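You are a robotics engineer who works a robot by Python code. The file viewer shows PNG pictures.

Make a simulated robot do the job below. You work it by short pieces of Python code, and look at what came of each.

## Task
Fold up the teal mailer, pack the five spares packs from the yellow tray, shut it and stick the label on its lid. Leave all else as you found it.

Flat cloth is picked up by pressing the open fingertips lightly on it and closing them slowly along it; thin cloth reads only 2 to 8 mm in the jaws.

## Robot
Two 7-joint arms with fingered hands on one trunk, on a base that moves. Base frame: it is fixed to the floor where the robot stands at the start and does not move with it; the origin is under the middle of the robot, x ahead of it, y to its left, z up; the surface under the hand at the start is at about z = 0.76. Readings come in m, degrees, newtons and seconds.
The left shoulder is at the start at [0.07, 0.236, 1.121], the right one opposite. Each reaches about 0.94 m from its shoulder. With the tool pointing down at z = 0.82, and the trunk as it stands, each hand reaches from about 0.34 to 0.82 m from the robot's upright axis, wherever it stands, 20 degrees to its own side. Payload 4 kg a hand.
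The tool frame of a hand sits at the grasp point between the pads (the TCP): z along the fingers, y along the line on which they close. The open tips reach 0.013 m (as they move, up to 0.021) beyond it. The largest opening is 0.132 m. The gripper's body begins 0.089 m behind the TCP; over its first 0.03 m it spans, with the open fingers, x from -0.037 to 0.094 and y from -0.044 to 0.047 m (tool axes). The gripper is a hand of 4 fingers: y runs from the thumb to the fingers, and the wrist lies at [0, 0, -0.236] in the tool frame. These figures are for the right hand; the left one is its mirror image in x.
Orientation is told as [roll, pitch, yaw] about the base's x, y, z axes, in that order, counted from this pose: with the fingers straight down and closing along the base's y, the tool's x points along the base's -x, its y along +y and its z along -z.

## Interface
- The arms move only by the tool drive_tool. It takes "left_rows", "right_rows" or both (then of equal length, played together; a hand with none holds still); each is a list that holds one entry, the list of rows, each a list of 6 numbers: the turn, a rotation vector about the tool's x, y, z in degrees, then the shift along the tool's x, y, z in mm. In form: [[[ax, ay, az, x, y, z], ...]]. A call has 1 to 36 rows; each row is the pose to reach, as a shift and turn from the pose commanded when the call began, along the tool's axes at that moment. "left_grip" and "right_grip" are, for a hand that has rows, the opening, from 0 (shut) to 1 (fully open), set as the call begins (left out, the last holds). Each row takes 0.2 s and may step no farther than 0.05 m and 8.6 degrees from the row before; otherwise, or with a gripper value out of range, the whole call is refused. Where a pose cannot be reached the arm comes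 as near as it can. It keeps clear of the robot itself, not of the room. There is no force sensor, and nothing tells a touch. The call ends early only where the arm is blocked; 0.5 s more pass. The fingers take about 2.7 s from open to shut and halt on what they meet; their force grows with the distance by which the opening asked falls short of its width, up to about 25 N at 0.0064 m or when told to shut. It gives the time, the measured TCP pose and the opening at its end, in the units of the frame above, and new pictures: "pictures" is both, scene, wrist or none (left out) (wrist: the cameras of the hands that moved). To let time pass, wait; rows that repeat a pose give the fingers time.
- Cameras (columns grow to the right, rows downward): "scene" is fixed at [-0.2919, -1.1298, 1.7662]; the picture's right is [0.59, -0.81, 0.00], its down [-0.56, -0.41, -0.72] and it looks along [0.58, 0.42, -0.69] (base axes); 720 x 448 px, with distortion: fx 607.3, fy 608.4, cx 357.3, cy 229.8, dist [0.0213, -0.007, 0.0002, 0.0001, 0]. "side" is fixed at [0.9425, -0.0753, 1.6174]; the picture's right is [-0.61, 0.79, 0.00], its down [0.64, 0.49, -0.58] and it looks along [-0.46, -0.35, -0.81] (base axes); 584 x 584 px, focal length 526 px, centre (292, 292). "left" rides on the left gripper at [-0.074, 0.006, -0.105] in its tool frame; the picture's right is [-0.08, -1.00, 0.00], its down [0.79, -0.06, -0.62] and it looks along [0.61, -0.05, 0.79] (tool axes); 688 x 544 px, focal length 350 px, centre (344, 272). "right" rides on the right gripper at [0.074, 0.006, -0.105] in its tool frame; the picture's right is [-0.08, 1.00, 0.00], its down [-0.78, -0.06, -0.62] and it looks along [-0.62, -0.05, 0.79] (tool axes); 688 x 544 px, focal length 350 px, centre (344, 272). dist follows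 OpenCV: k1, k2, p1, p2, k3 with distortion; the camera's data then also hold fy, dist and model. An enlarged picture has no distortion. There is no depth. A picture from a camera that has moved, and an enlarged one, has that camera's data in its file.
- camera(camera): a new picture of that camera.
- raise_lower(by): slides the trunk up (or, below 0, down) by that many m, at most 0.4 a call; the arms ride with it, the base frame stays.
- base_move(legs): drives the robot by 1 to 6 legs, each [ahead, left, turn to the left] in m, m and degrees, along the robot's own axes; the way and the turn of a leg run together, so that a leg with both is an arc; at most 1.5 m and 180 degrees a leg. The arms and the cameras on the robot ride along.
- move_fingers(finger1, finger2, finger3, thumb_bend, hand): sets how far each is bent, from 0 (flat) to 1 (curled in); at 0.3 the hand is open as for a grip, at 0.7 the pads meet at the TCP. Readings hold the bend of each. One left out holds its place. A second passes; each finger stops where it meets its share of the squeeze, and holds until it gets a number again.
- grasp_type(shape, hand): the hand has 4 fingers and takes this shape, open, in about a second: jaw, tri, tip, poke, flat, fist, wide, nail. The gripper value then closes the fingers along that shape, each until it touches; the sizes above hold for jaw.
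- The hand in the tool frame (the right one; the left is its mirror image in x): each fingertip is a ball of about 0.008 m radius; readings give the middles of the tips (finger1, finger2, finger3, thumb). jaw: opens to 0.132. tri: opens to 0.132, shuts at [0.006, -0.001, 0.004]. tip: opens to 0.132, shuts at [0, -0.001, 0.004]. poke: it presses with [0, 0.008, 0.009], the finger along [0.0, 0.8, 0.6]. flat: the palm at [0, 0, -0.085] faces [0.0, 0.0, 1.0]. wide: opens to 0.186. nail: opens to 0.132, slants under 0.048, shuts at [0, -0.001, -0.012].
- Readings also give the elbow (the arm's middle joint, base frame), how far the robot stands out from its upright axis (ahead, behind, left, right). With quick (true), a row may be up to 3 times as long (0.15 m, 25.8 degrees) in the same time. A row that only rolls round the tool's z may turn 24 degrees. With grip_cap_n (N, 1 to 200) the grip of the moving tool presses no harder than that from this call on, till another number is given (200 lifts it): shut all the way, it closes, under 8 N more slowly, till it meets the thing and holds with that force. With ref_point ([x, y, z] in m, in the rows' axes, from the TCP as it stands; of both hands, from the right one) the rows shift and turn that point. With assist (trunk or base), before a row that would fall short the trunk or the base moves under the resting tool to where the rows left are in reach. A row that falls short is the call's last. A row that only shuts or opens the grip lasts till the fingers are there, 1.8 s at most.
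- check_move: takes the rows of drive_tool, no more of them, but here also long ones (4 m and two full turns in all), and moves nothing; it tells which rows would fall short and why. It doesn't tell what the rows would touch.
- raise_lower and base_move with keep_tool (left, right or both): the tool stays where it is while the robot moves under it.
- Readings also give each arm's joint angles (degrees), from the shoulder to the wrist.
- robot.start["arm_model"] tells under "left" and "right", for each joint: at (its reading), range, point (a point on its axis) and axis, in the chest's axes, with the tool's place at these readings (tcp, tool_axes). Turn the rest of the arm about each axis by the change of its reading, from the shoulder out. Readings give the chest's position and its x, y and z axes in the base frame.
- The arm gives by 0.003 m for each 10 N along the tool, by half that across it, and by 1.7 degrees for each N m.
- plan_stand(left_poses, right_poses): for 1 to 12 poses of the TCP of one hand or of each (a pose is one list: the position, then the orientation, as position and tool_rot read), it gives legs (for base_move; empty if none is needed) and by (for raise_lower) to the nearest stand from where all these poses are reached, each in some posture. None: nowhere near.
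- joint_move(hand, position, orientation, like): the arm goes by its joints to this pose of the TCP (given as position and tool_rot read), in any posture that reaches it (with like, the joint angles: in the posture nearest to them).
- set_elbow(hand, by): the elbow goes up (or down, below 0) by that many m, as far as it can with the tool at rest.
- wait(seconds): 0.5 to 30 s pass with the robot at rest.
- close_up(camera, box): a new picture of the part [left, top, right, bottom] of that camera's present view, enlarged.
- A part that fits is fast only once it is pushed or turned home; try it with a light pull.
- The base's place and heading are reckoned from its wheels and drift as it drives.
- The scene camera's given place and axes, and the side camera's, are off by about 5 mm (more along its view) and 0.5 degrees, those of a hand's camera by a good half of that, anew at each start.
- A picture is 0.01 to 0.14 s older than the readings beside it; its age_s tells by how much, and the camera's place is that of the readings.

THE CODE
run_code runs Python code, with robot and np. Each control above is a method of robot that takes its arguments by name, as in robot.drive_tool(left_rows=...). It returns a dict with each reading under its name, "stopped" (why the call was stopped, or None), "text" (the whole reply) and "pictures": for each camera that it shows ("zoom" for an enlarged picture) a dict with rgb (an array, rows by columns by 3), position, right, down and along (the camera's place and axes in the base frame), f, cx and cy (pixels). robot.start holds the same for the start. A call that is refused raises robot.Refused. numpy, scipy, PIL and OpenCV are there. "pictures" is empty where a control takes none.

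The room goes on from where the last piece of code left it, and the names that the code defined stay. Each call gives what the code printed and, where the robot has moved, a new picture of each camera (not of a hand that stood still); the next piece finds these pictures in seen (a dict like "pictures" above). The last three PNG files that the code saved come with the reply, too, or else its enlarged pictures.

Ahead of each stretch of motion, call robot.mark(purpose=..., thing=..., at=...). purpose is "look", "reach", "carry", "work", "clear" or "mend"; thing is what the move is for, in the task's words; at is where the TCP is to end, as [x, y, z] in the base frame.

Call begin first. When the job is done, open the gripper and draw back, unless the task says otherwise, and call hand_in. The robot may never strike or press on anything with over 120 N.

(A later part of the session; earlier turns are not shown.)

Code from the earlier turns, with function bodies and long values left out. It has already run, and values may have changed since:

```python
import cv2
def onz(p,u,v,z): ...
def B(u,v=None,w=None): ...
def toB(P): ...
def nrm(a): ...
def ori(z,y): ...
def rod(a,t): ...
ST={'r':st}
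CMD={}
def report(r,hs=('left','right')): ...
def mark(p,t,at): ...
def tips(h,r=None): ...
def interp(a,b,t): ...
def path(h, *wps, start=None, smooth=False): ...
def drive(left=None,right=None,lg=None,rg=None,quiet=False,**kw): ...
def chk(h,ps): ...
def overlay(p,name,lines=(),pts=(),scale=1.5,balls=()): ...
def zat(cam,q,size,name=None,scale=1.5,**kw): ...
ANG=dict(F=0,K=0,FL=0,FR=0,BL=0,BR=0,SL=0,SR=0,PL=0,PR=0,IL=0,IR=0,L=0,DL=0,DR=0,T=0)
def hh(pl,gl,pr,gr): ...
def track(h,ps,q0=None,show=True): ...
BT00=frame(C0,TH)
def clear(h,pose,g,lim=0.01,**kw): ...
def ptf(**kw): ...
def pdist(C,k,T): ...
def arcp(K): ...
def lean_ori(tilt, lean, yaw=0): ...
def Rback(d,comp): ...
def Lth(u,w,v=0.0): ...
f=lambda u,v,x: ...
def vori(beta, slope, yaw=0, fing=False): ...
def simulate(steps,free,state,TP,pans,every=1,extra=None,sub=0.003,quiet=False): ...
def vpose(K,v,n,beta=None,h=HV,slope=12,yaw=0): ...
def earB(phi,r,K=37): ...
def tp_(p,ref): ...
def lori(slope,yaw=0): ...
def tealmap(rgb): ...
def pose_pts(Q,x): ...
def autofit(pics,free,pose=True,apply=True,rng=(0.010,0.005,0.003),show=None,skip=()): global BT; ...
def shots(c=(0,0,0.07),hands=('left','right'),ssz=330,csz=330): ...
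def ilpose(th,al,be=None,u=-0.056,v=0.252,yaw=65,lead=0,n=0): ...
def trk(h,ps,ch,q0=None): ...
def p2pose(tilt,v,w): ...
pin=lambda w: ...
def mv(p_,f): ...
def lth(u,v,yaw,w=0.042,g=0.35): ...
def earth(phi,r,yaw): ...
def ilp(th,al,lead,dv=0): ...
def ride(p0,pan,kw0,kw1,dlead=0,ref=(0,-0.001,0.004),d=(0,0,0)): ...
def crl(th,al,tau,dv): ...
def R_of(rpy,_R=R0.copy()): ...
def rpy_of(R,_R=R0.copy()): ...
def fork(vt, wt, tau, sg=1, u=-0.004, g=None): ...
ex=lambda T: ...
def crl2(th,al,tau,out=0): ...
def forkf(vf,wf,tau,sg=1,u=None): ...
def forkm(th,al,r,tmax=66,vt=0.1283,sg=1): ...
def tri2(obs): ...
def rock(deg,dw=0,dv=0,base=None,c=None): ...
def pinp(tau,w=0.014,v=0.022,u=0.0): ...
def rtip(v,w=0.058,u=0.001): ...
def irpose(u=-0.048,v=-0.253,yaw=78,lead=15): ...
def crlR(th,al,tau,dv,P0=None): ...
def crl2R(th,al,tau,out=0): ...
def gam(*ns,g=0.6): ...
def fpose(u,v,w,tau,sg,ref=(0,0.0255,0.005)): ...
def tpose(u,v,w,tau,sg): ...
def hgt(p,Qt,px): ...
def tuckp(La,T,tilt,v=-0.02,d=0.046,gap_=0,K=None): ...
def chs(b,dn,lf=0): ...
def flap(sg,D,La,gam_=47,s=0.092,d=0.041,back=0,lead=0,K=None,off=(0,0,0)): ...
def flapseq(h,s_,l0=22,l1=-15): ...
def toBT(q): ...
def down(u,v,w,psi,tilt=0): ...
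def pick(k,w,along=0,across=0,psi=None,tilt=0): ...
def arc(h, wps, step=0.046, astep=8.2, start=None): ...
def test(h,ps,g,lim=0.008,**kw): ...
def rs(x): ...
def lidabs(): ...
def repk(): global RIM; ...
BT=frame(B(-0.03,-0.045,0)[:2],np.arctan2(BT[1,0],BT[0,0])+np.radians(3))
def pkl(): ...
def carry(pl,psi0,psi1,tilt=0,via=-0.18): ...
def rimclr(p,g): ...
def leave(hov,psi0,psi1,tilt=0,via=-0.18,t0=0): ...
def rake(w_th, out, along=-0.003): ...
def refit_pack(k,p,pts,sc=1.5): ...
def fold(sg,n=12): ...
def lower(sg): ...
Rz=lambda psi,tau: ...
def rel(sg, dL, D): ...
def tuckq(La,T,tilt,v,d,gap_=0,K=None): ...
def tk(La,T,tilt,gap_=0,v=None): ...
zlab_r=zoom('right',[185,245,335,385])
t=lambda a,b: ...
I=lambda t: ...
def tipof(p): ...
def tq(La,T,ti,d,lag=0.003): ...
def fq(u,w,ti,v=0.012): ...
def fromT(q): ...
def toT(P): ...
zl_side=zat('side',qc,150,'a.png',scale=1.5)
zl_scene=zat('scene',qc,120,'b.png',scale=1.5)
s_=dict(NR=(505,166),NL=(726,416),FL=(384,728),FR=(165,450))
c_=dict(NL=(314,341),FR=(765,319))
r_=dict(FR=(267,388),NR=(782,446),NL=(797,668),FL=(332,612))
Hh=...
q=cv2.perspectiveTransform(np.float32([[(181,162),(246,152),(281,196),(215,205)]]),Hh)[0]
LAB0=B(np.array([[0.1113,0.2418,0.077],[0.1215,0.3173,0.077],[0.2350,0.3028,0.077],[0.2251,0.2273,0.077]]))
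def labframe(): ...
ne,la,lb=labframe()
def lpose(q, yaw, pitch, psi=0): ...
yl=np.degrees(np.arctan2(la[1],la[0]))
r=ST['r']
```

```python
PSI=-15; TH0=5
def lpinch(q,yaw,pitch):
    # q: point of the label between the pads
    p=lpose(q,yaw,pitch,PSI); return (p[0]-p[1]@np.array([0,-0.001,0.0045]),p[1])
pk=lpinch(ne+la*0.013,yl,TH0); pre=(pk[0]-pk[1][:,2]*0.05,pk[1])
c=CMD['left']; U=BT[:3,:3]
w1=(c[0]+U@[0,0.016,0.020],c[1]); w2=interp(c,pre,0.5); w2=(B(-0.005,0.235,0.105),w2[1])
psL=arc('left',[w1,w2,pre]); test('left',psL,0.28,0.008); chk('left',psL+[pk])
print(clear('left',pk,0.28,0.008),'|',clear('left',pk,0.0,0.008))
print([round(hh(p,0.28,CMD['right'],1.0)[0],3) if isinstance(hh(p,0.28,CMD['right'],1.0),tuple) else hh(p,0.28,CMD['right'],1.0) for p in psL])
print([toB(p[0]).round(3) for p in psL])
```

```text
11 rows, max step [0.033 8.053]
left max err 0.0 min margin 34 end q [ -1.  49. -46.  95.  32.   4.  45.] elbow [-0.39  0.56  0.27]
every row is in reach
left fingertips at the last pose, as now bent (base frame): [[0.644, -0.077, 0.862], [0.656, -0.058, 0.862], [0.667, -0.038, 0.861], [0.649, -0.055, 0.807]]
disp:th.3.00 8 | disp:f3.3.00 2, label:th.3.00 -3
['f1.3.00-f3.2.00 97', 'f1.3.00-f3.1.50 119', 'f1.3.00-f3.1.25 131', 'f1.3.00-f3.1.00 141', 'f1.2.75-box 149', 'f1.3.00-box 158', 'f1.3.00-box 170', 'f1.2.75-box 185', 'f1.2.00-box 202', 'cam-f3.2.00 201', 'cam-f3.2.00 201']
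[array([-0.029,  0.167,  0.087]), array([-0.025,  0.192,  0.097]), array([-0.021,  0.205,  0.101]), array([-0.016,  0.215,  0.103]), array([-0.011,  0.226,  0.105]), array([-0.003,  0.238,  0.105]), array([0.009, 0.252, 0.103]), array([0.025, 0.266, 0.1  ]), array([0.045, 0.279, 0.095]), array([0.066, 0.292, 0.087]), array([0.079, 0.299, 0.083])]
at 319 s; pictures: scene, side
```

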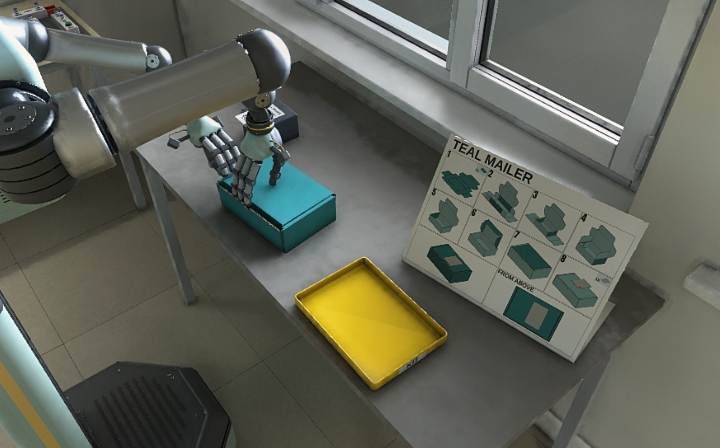

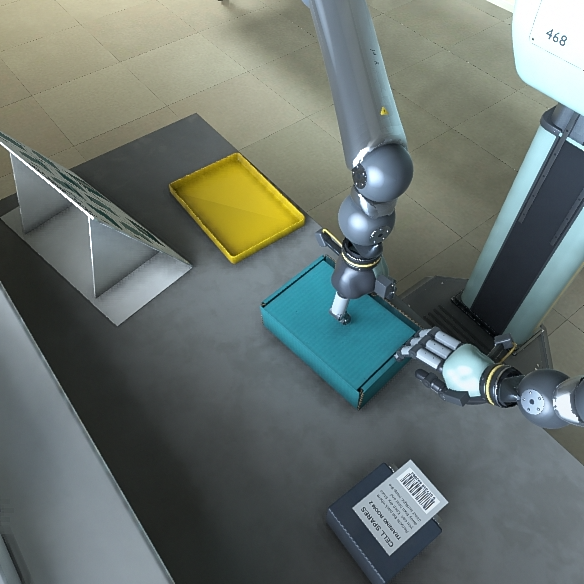

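```python
c=CMD['right']; psR=[(c[0]+[0,0,-0.002],c[1]),(c[0]+[0,0,-0.004],c[1])]
mark('work','lid of the teal mailer',psR[-1][0])
r=drive(right=psR); print(tips('right')[3])
mark('reach','label',pre[0])
r=drive(left=psL); report(r,('right',)); print(tips('right')[3],tips('left'))
pics=shots((0,0,0.08),csz=260)
autofit(pics,['L'],skip=('FR','BR','FL','BL','DR','DL','T'),rng=(0.008,0.005,0.004)); repk(); print(lidabs())
LL=[np.r_[toB(LAB0),toB(LAB0)[:1]]]
overlay(pics[0],'a.png'); overlay(pics[2],'b.png',scale=1.5,lines=LL,balls=tips('left')); zl=zat('left',toB(LAB0).mean(0),260,'c.png',lines=LL); gam('a.png')
```

```text
right B=[-0.0146  0.0133  0.0946] w=0.0731 q=[  96    7 -119   84  -63   10  -19] err(mm)=[0.9 0.3 0.8] 0.3deg
[-0.001   0.013   0.0917]
left B=[0.0803 0.2988 0.0824] w=0.0363 q=[ -1  49 -46  96  32   4  45] err(mm)=[ 1.2  0.3 -0.2] 0.1deg
right B=[-0.0158  0.0127  0.0922] w=0.0705 q=[  96    7 -119   84  -63   11  -19] err(mm)=[-0.2 -0.2 -1.6] 0.1deg
[-0.0061  0.0131  0.0907] [[0.0783 0.2759 0.108 ]
 [0.0875 0.297  0.1077]
 [0.0961 0.3182 0.1079]
 [0.0799 0.2977 0.0549]]
shift [ 0.9  0.3 -0.1] {'L': 93.7} n [181, 178, 0, 74] med err [0.8, 1.2, None, 0.4]
88.2823208237794
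at 324 s; pictures: scene, right, left, side, b.png, c.png, a.png
```

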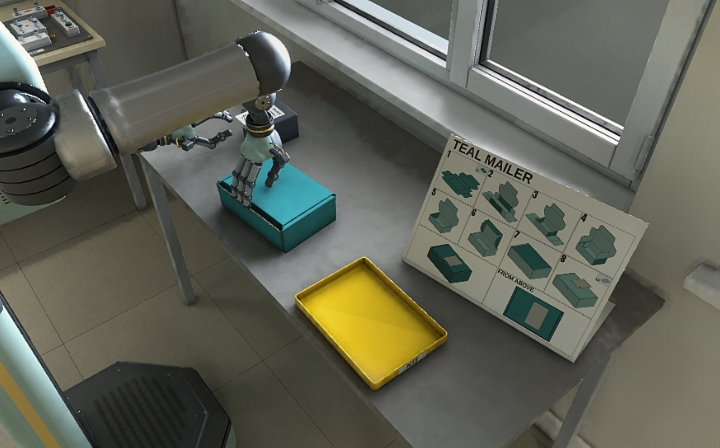

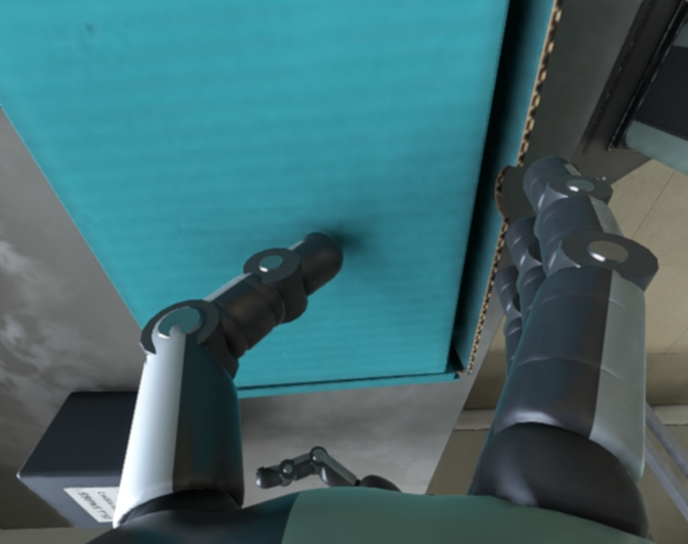

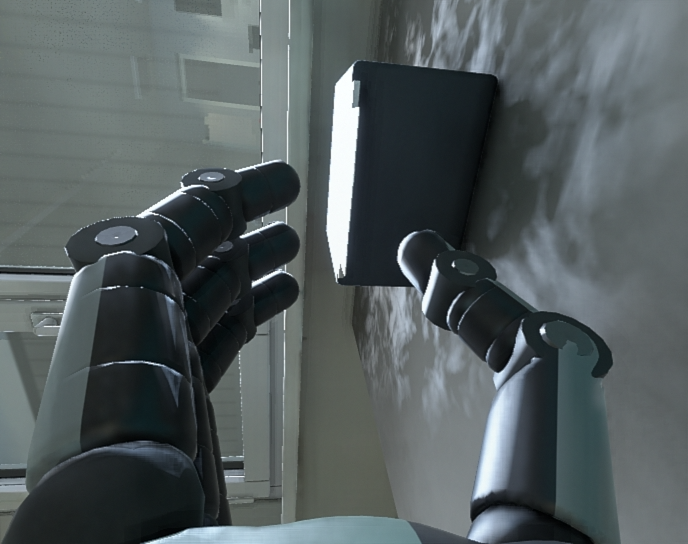

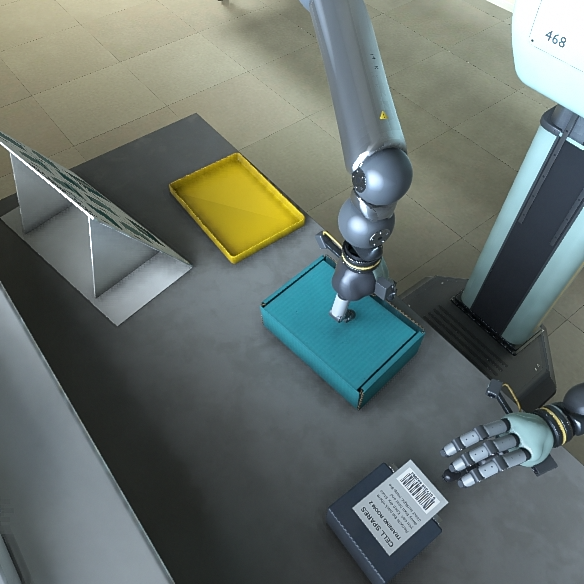

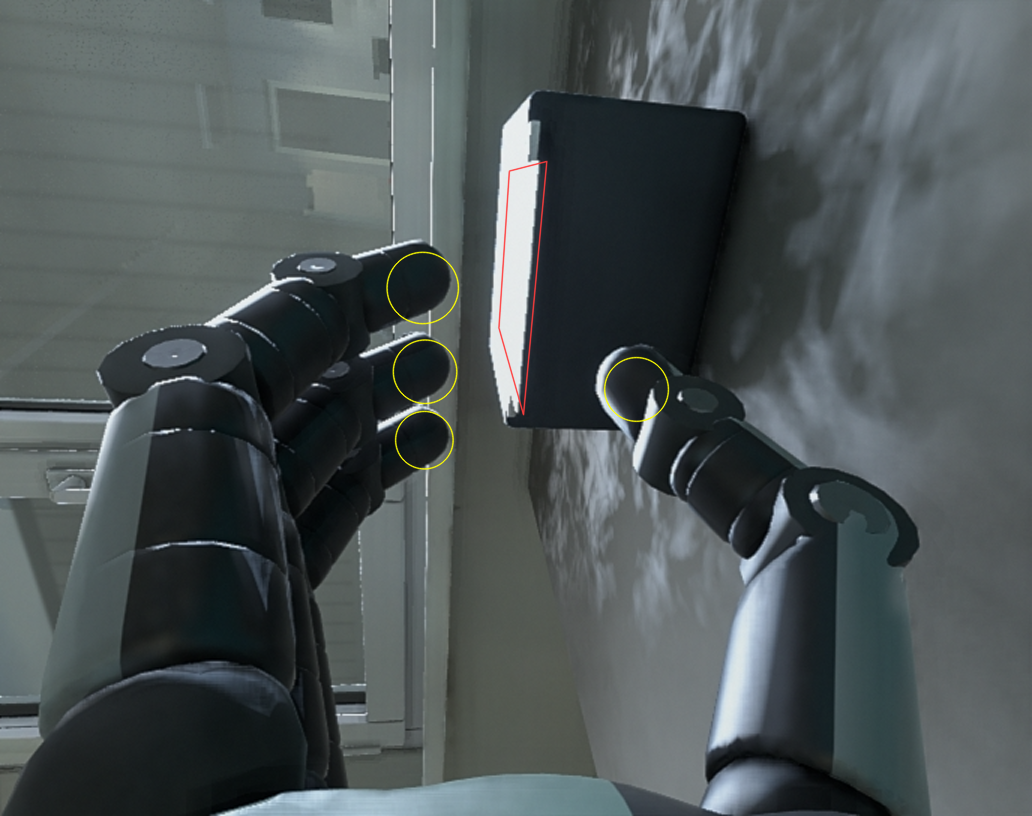

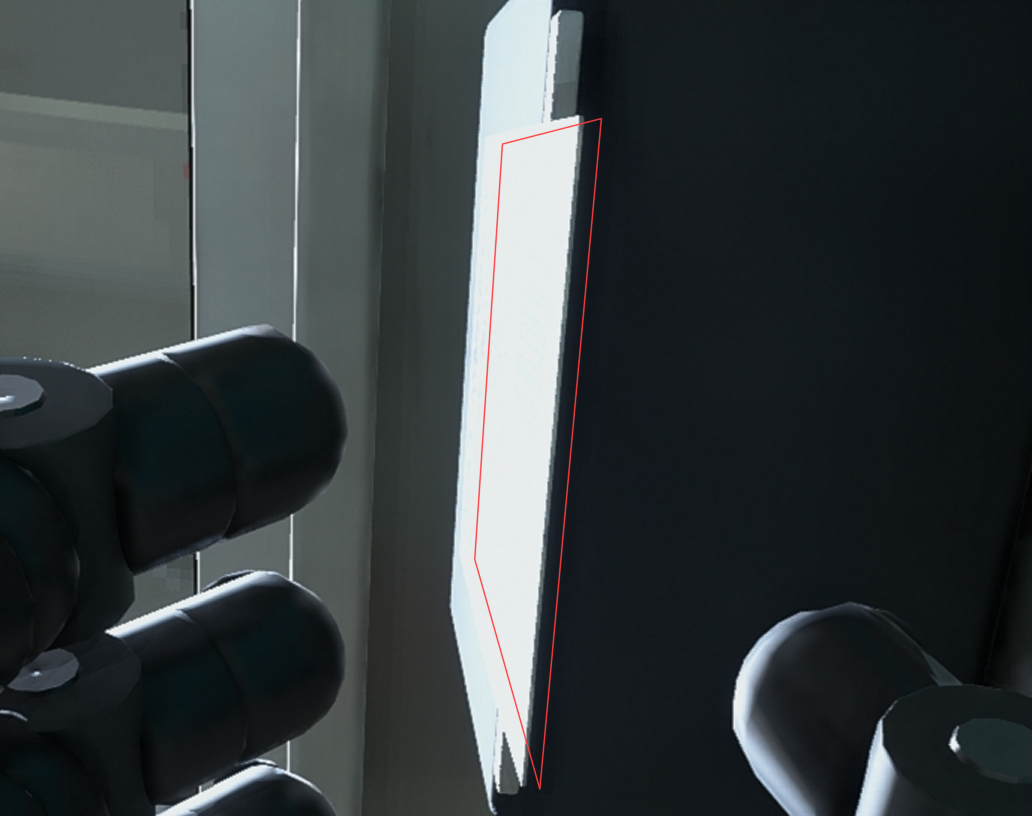

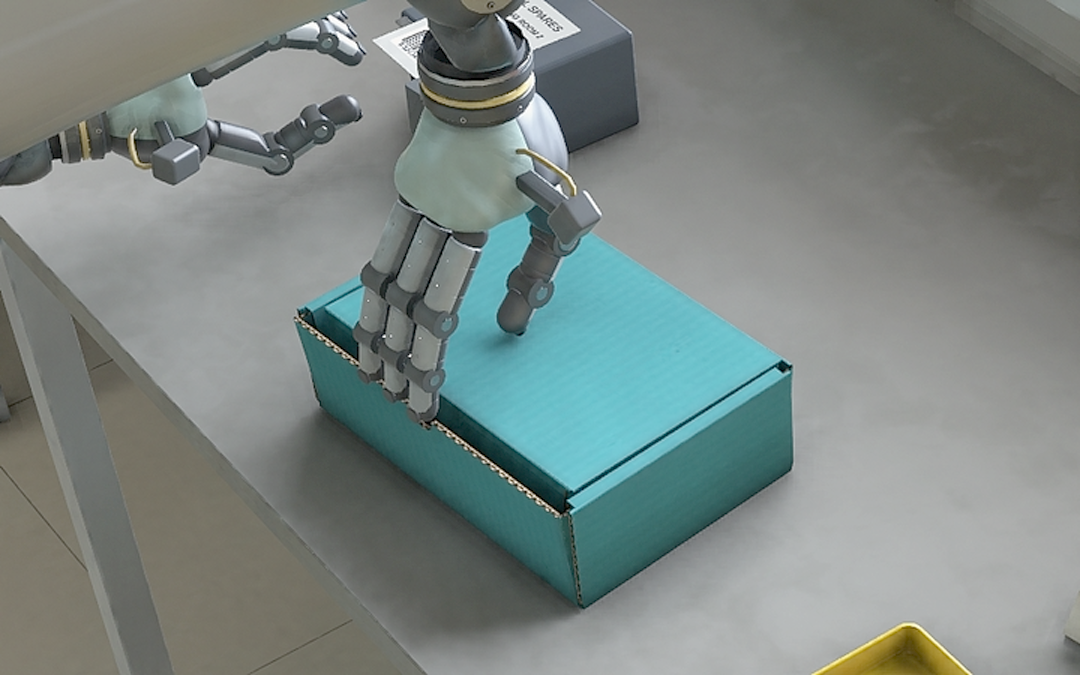

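```python
ps=arc('right',[fq(-0.082,0.103,3),fq(-0.062,0.103,8),fq(-0.052,0.094,8)],step=0.018,astep=5)+[fq(-0.052,0.089,8),fq(-0.052,0.085,8)]
test('right',ps,1.0,0.004)
mark('work','lid of the teal mailer',ps[-1][0])
r=drive(right=ps,rg=1.0); print(tips('right'),np.round(r['right_fingertips'],4))
pics=shots((0,0,0.08),csz=260)
autofit(pics,['L'],skip=('FR','BR','FL','BL','DR','DL','T'),rng=(0.008,0.005,0.004)); repk(); print(lidabs())
overlay(pics[0],'a.png'); gam('a.png'); zat('scene',(-0.07,-0.11,0.075),120,'b.png'); gam('b.png')
```

```text
3 [0.02  0.012 0.109] L:f1.3.00 3
4 [0.02  0.012 0.104] L:f1.3.00 -2
5 [0.02  0.012 0.1  ] L:f1.3.00 -6
6 rows, max step [0.016 4.77 ]
right max err 0.0 min margin 19 end q [  92.   10. -112.   85.  -65.   -4.  -21.] elbow [-0.15 -0.22  0.51]
right B=[0.021  0.0101 0.1015] w=0.1319 q=[  97    8 -120   87  -58    1  -17] err(mm)=[ 0.9 -1.9  1.3] 0.3deg
[[-0.0518 -0.0128  0.0868]
 [-0.0511  0.0104  0.0864]
 [-0.0512  0.0339  0.0869]
 [ 0.0975  0.0101  0.1081]] [[ 0.023   0.0741  0.0048]
 [-0.0002  0.0735  0.0053]
 [-0.0237  0.0735  0.0048]
 [ 0.     -0.0767  0.0037]]
shift [-0.2 -0.2  0. ] {'L': 93.7} n [198, 170, 0, 82] med err [0.7, 1.3, None, 0.7]
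88.2823208237794
at 325 s; pictures: scene, right, side, a.png, b.png
```

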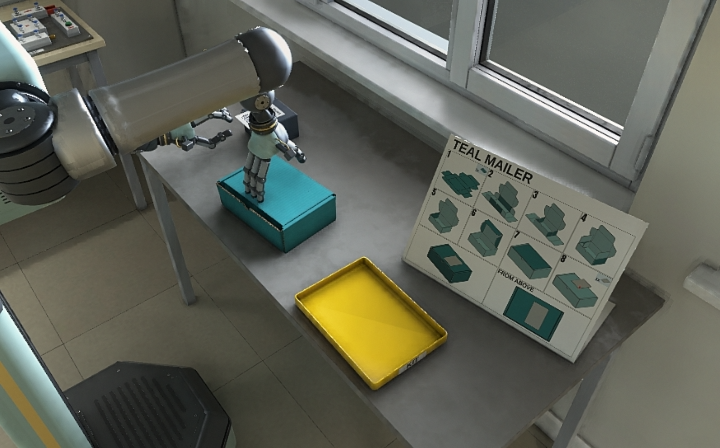

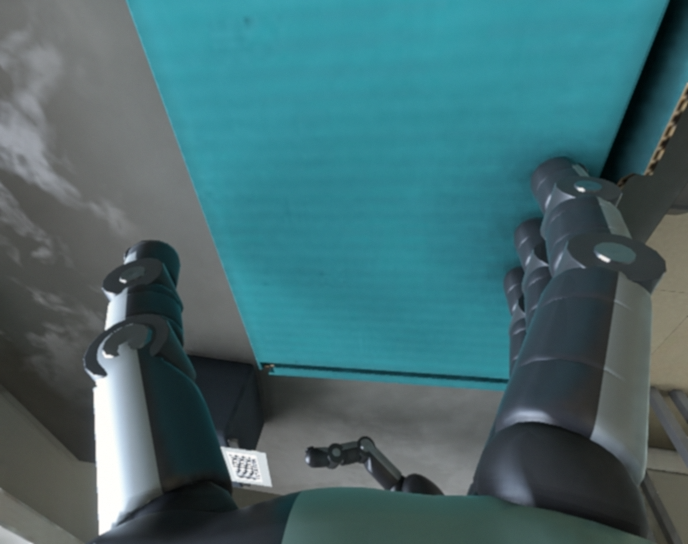

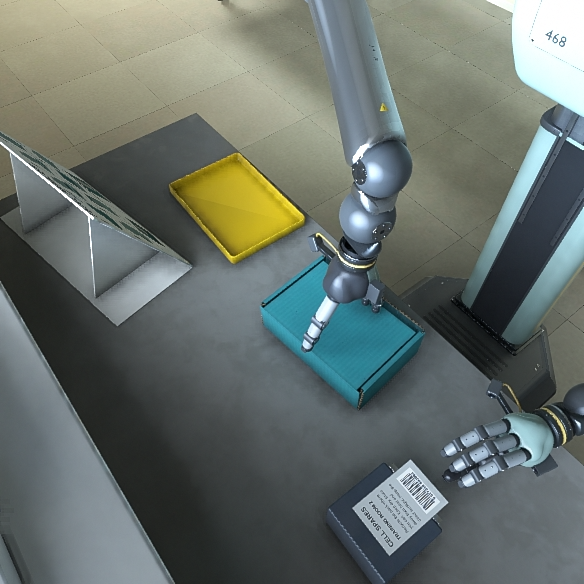

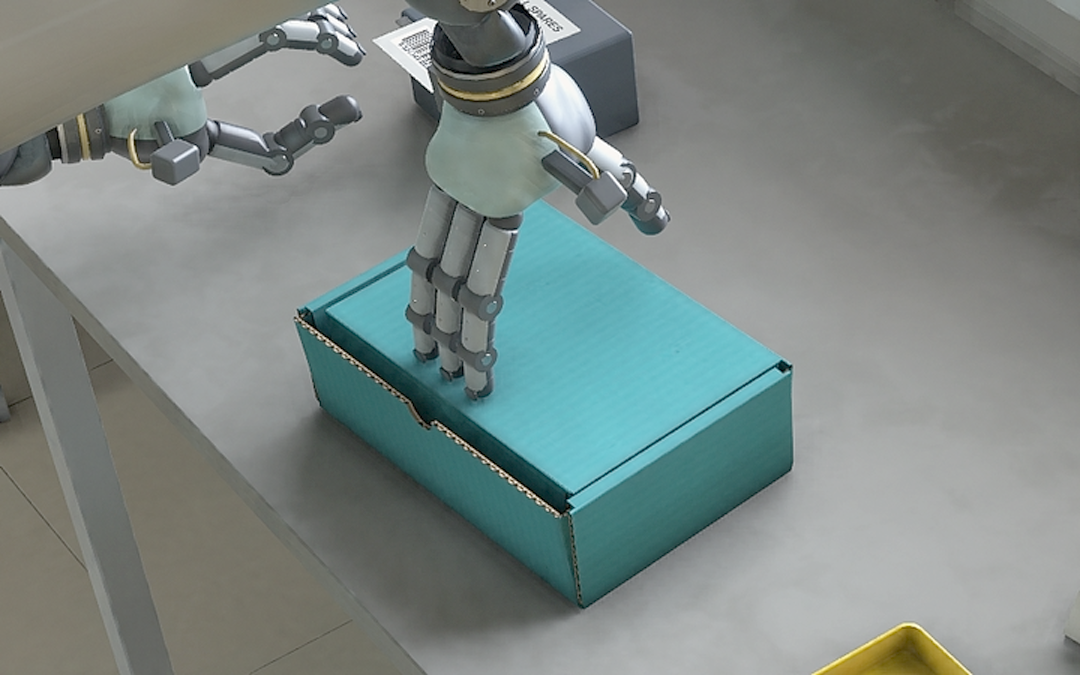

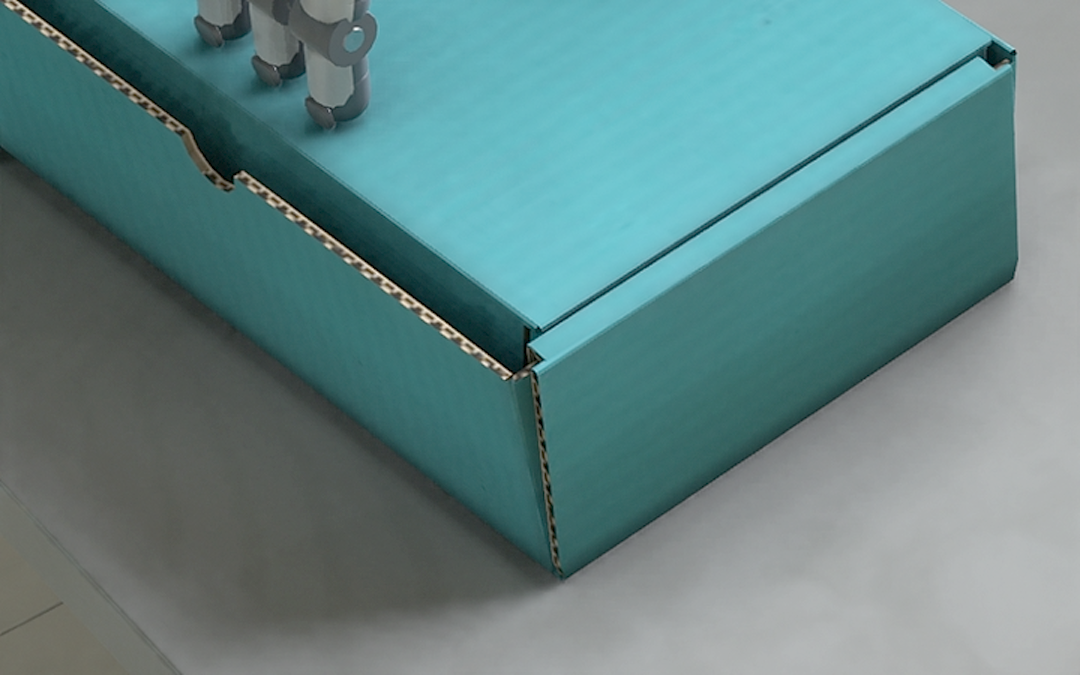

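```python
ANG.update(L=90+90-ANG['K'],T=80)
LAB0[:,2]=0.757+0.0785
ne,la,lb=labframe(); yl=np.degrees(np.arctan2(la[1],la[0]))
pk=lpinch(ne+la*0.013,yl,TH0); pk=(pk[0]-BT[:3,:3]@[0.001,0,0],pk[1])
psR=arc('right',[fq(-0.048,0.105,8,0.005),fq(0.0,0.135,6,-0.06),fq(0.055,0.14,4,-0.125)]); test('right',psR,1.0,0.008)
n=len(psR); c=CMD['left']; ss=np.sin(np.linspace(0,np.pi/2,n+1)[1:])
psL=[interp(c,pk,s) for s in ss]; test('left',psL,0.28,0.006)
mark('reach','label',pk[0])
r=drive(left=psL,right=psR); print(tips('left'),ne)
LL=[np.r_[toB(LAB0),toB(LAB0)[:1]]]
zat('left',ne,260,'a.png',lines=LL,balls=tips('left')); zat('side',ne,150,'b.png',lines=LL,balls=tips('left')); zat('scene',ne,120,'c.png',lines=LL,balls=tips('left')); gam('a.png','c.png')
```

```text
5 rows, max step [0.045 1.161]
right max err 0.0 min margin 17 end q [  96.   12. -118.   56.  -67.   17.  -50.] elbow [-0.15 -0.23  0.54]
5 rows, max step [0.015 0.   ]
left max err 0.0 min margin 50 end q [  6.  44. -46.  90.  28.   3.  45.] elbow [-0.36  0.54  0.25]
left B=[0.1231 0.279  0.0809] w=0.0363 q=[  6  45 -47  90  29   3  46] err(mm)=[ 0.2 -0.8  1. ] 0.2deg
right B=[ 0.13   -0.1231  0.1516] w=0.1319 q=[ 100   10 -127   59  -61   23  -44] err(mm)=[2.  1.9 1.5] 0.4deg
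[[0.1211 0.256  0.1065]
 [0.1303 0.2771 0.1062]
 [0.1389 0.2983 0.1065]
 [0.1227 0.2779 0.0534]] [0.1151 0.2797 0.0785]
at 328 s; pictures: scene, right, left, side, b.png, a.png, c.png
```

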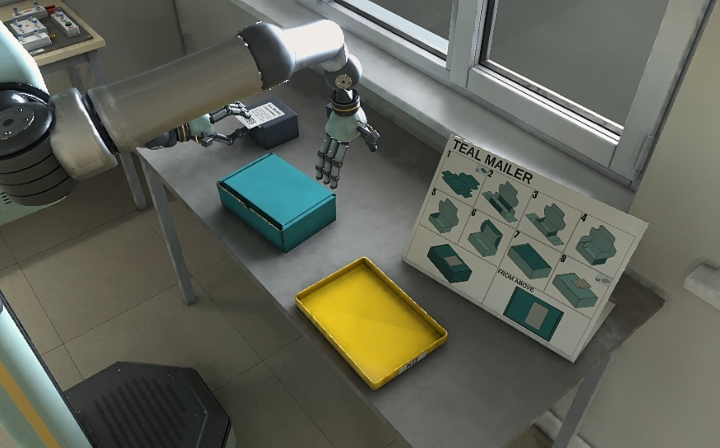

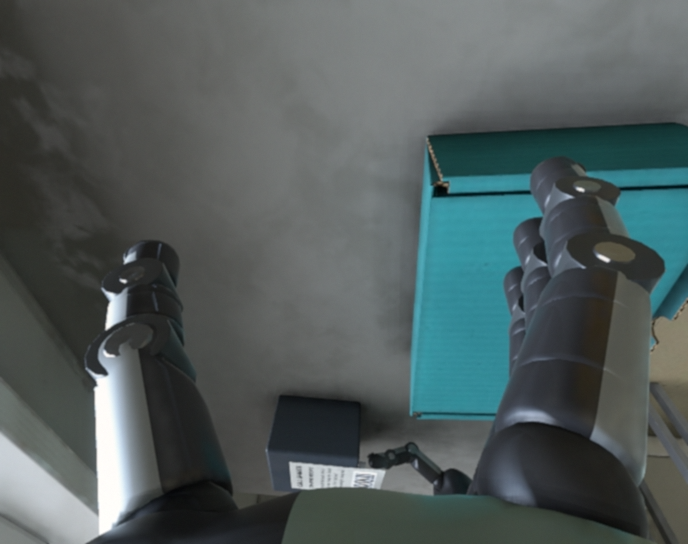

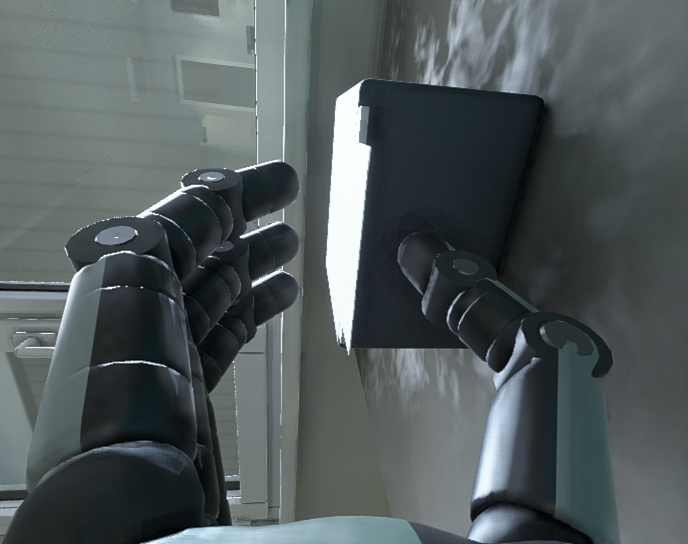

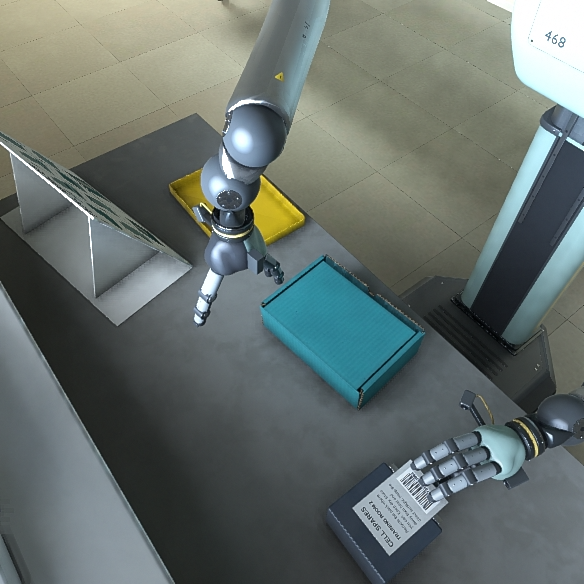

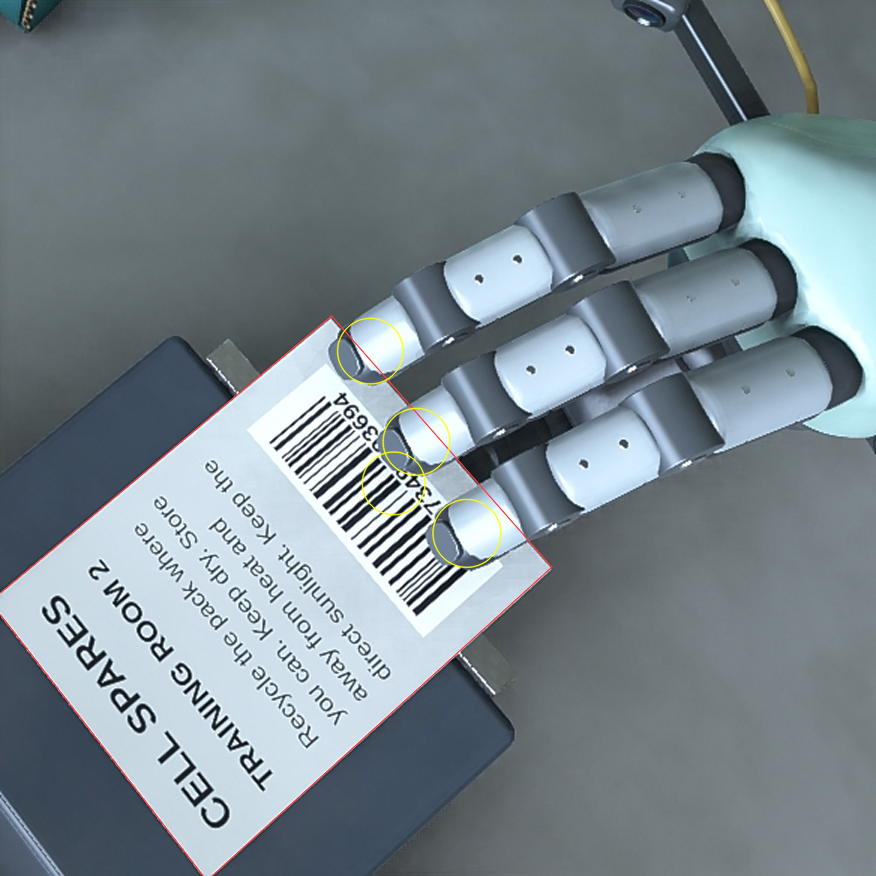

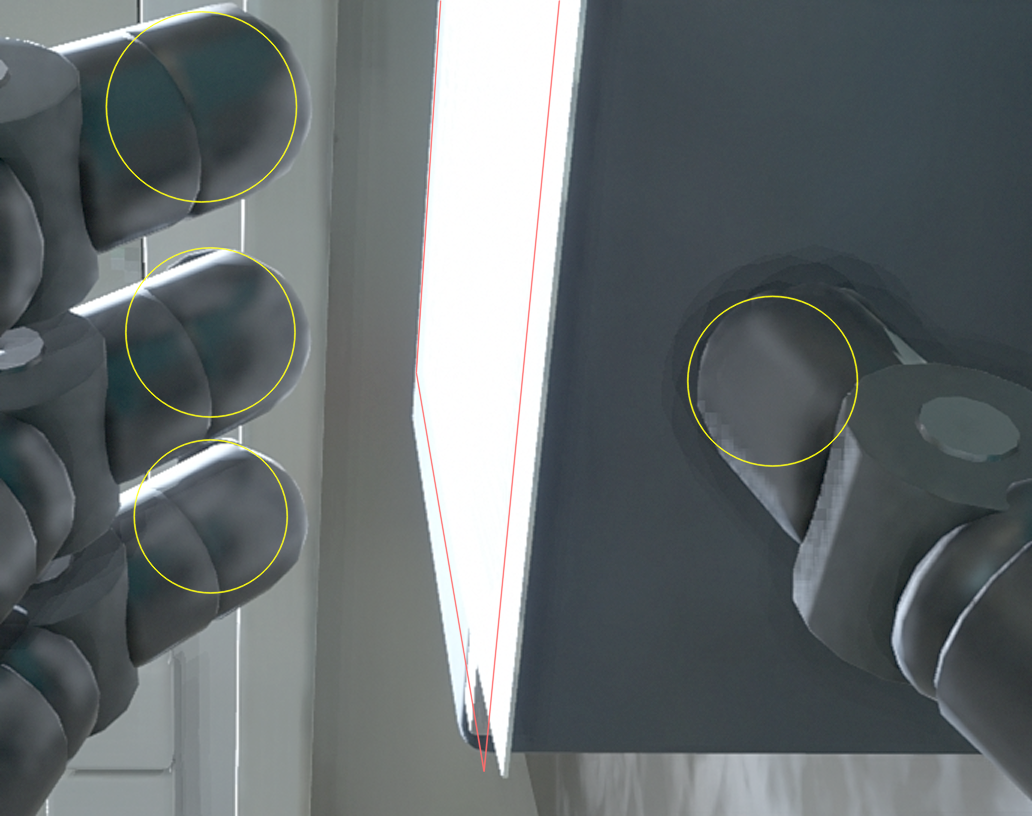

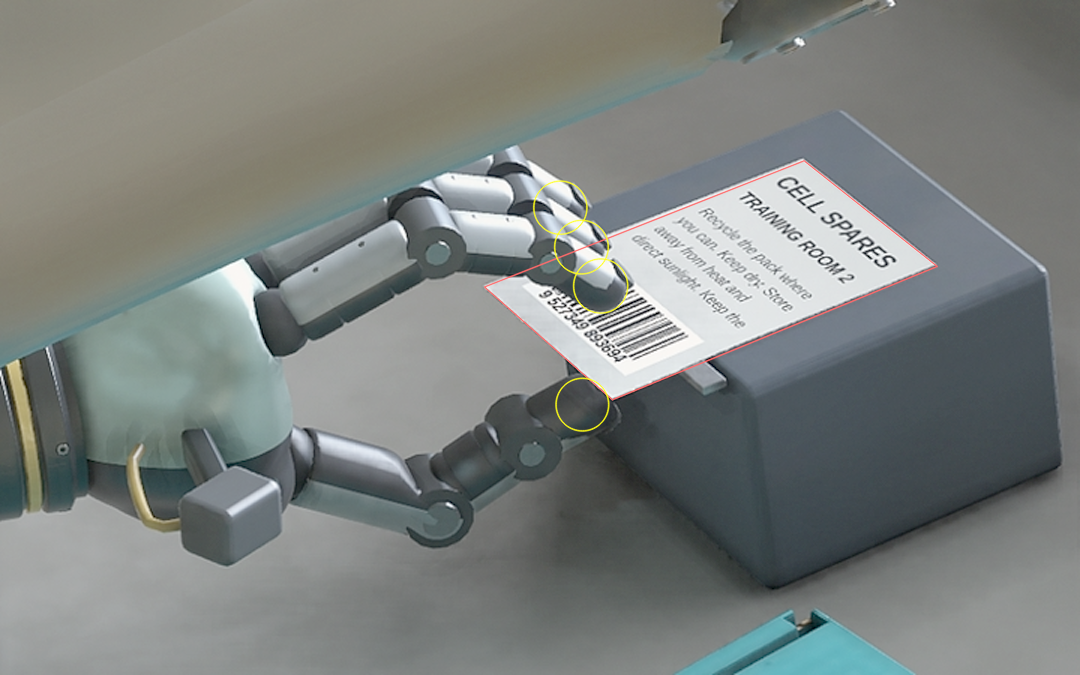

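```python
c=CMD['left']; p=(c[0]+BT[:3,:3]@(la*0.0015+[0,0,-0.0012]),c[1])
mark('reach','label',p[0])
r=drive(left=[p]*5,lg=0.0); print(tips('left'),np.round(r['left_fingertips'],4))
zat('left',ne,260,'a.png',lines=LL); zat('scene',ne,120,'c.png',lines=LL); gam('a.png','c.png')
```

```text
left B=[0.1258 0.2801 0.0814] w=0.0044 q=[  6  45 -47  90  28   3  46] err(mm)=[1.4 0.5 2.7] 0.2deg
[[0.1231 0.257  0.087 ]
 [0.1317 0.278  0.0902]
 [0.1408 0.2997 0.0904]
 [0.1274 0.2794 0.0673]] [[-0.0225  0.0056  0.0057]
 [ 0.0001  0.0093  0.0055]
 [ 0.0236  0.01    0.0058]
 [ 0.0003 -0.0139  0.0029]]
at 329 s; pictures: scene, left, side, a.png, c.png
```

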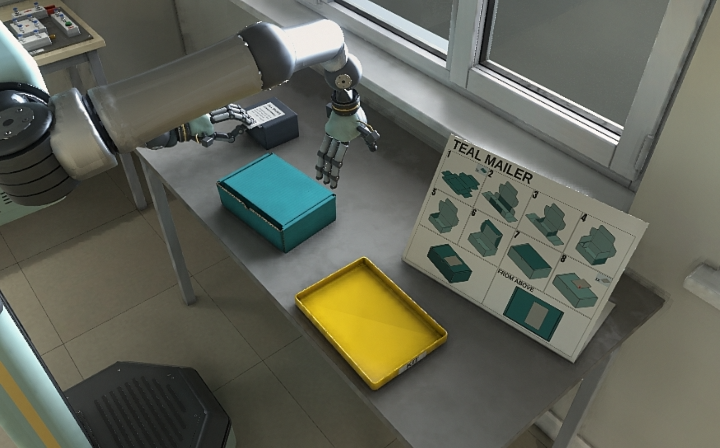

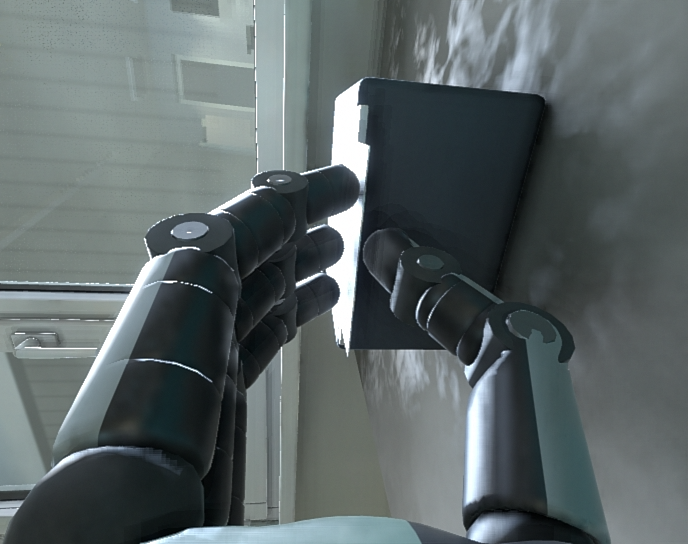

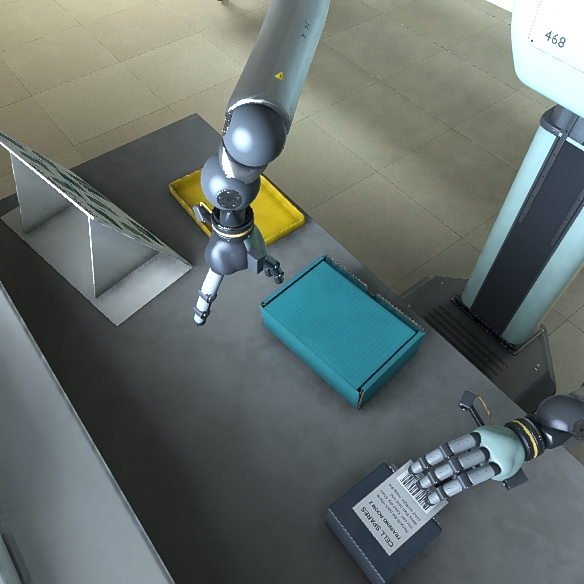

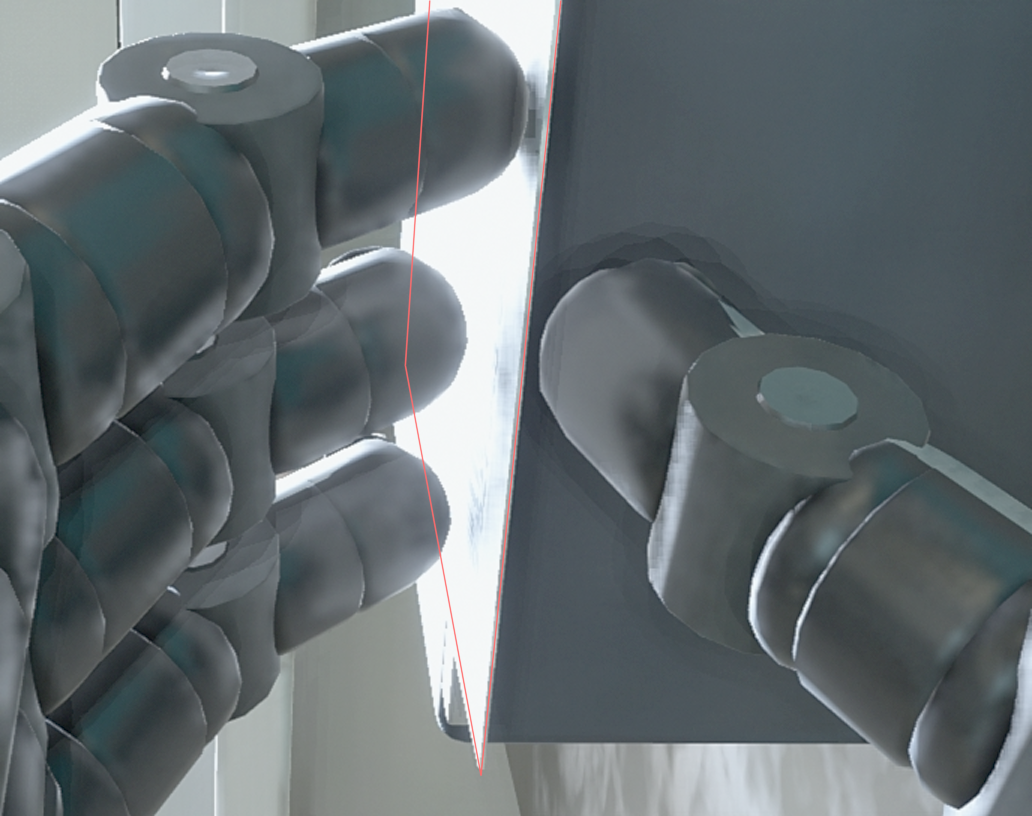

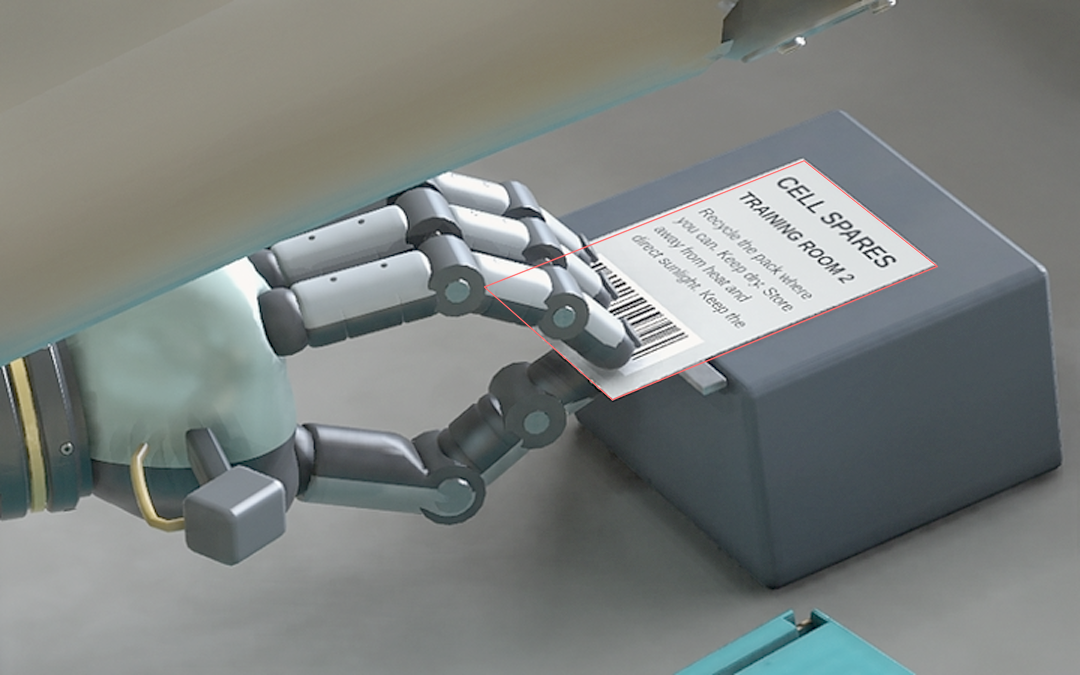

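```python
r=drive(left=[CMD['left']],lg=0.0); print(tips('left'),np.round(r['left_fingertips'],4),r['left_bend']); print(r['text'][:400])
zat('left',ne,260,'a.png'); zat('scene',ne,120,'c.png'); gam('a.png','c.png')
```

```text
left B=[0.1247 0.2792 0.0803] w=0.0000 q=[  6  45 -47  90  28   4  46] err(mm)=[ 0.3 -0.4  1.6] 0.2deg
[[0.1216 0.2563 0.085 ]
 [0.1301 0.2769 0.0838]
 [0.1393 0.2983 0.0842]
 [0.1268 0.2782 0.0712]] [[-0.0225  0.0046  0.0054]
 [-0.0002  0.004   0.0056]
 [ 0.0231  0.0049  0.006 ]
 [ 0.0001 -0.0089  0.0031]] [0.71, 0.71, 0.71, 0.7]
time_s: 329.8
left_position: [0.6502, -0.0552, 0.8373]
left_tool_rot: [85.4, -1.3, -120.3]
left_gripper_width: 0.0
left_shape: jaw
left_bend: [0.71, 0.71, 0.71, 0.7]
left_fingertips: [[-0.0225, 0.0046, 0.0054], [-0.0002, 0.004, 0.0056], [0.0231, 0.0049, 0.006], [0.0001, -0.0089, 0.0031]]
left_joint angles: [6.3, 44.7, -47.1, 89.9, 28.5, 3.5, 45.6]
left_elbow: [0.2087, 0.2727, 1.0122]
right_positio
at 330 s; pictures: scene, left, side, a.png, c.png
```

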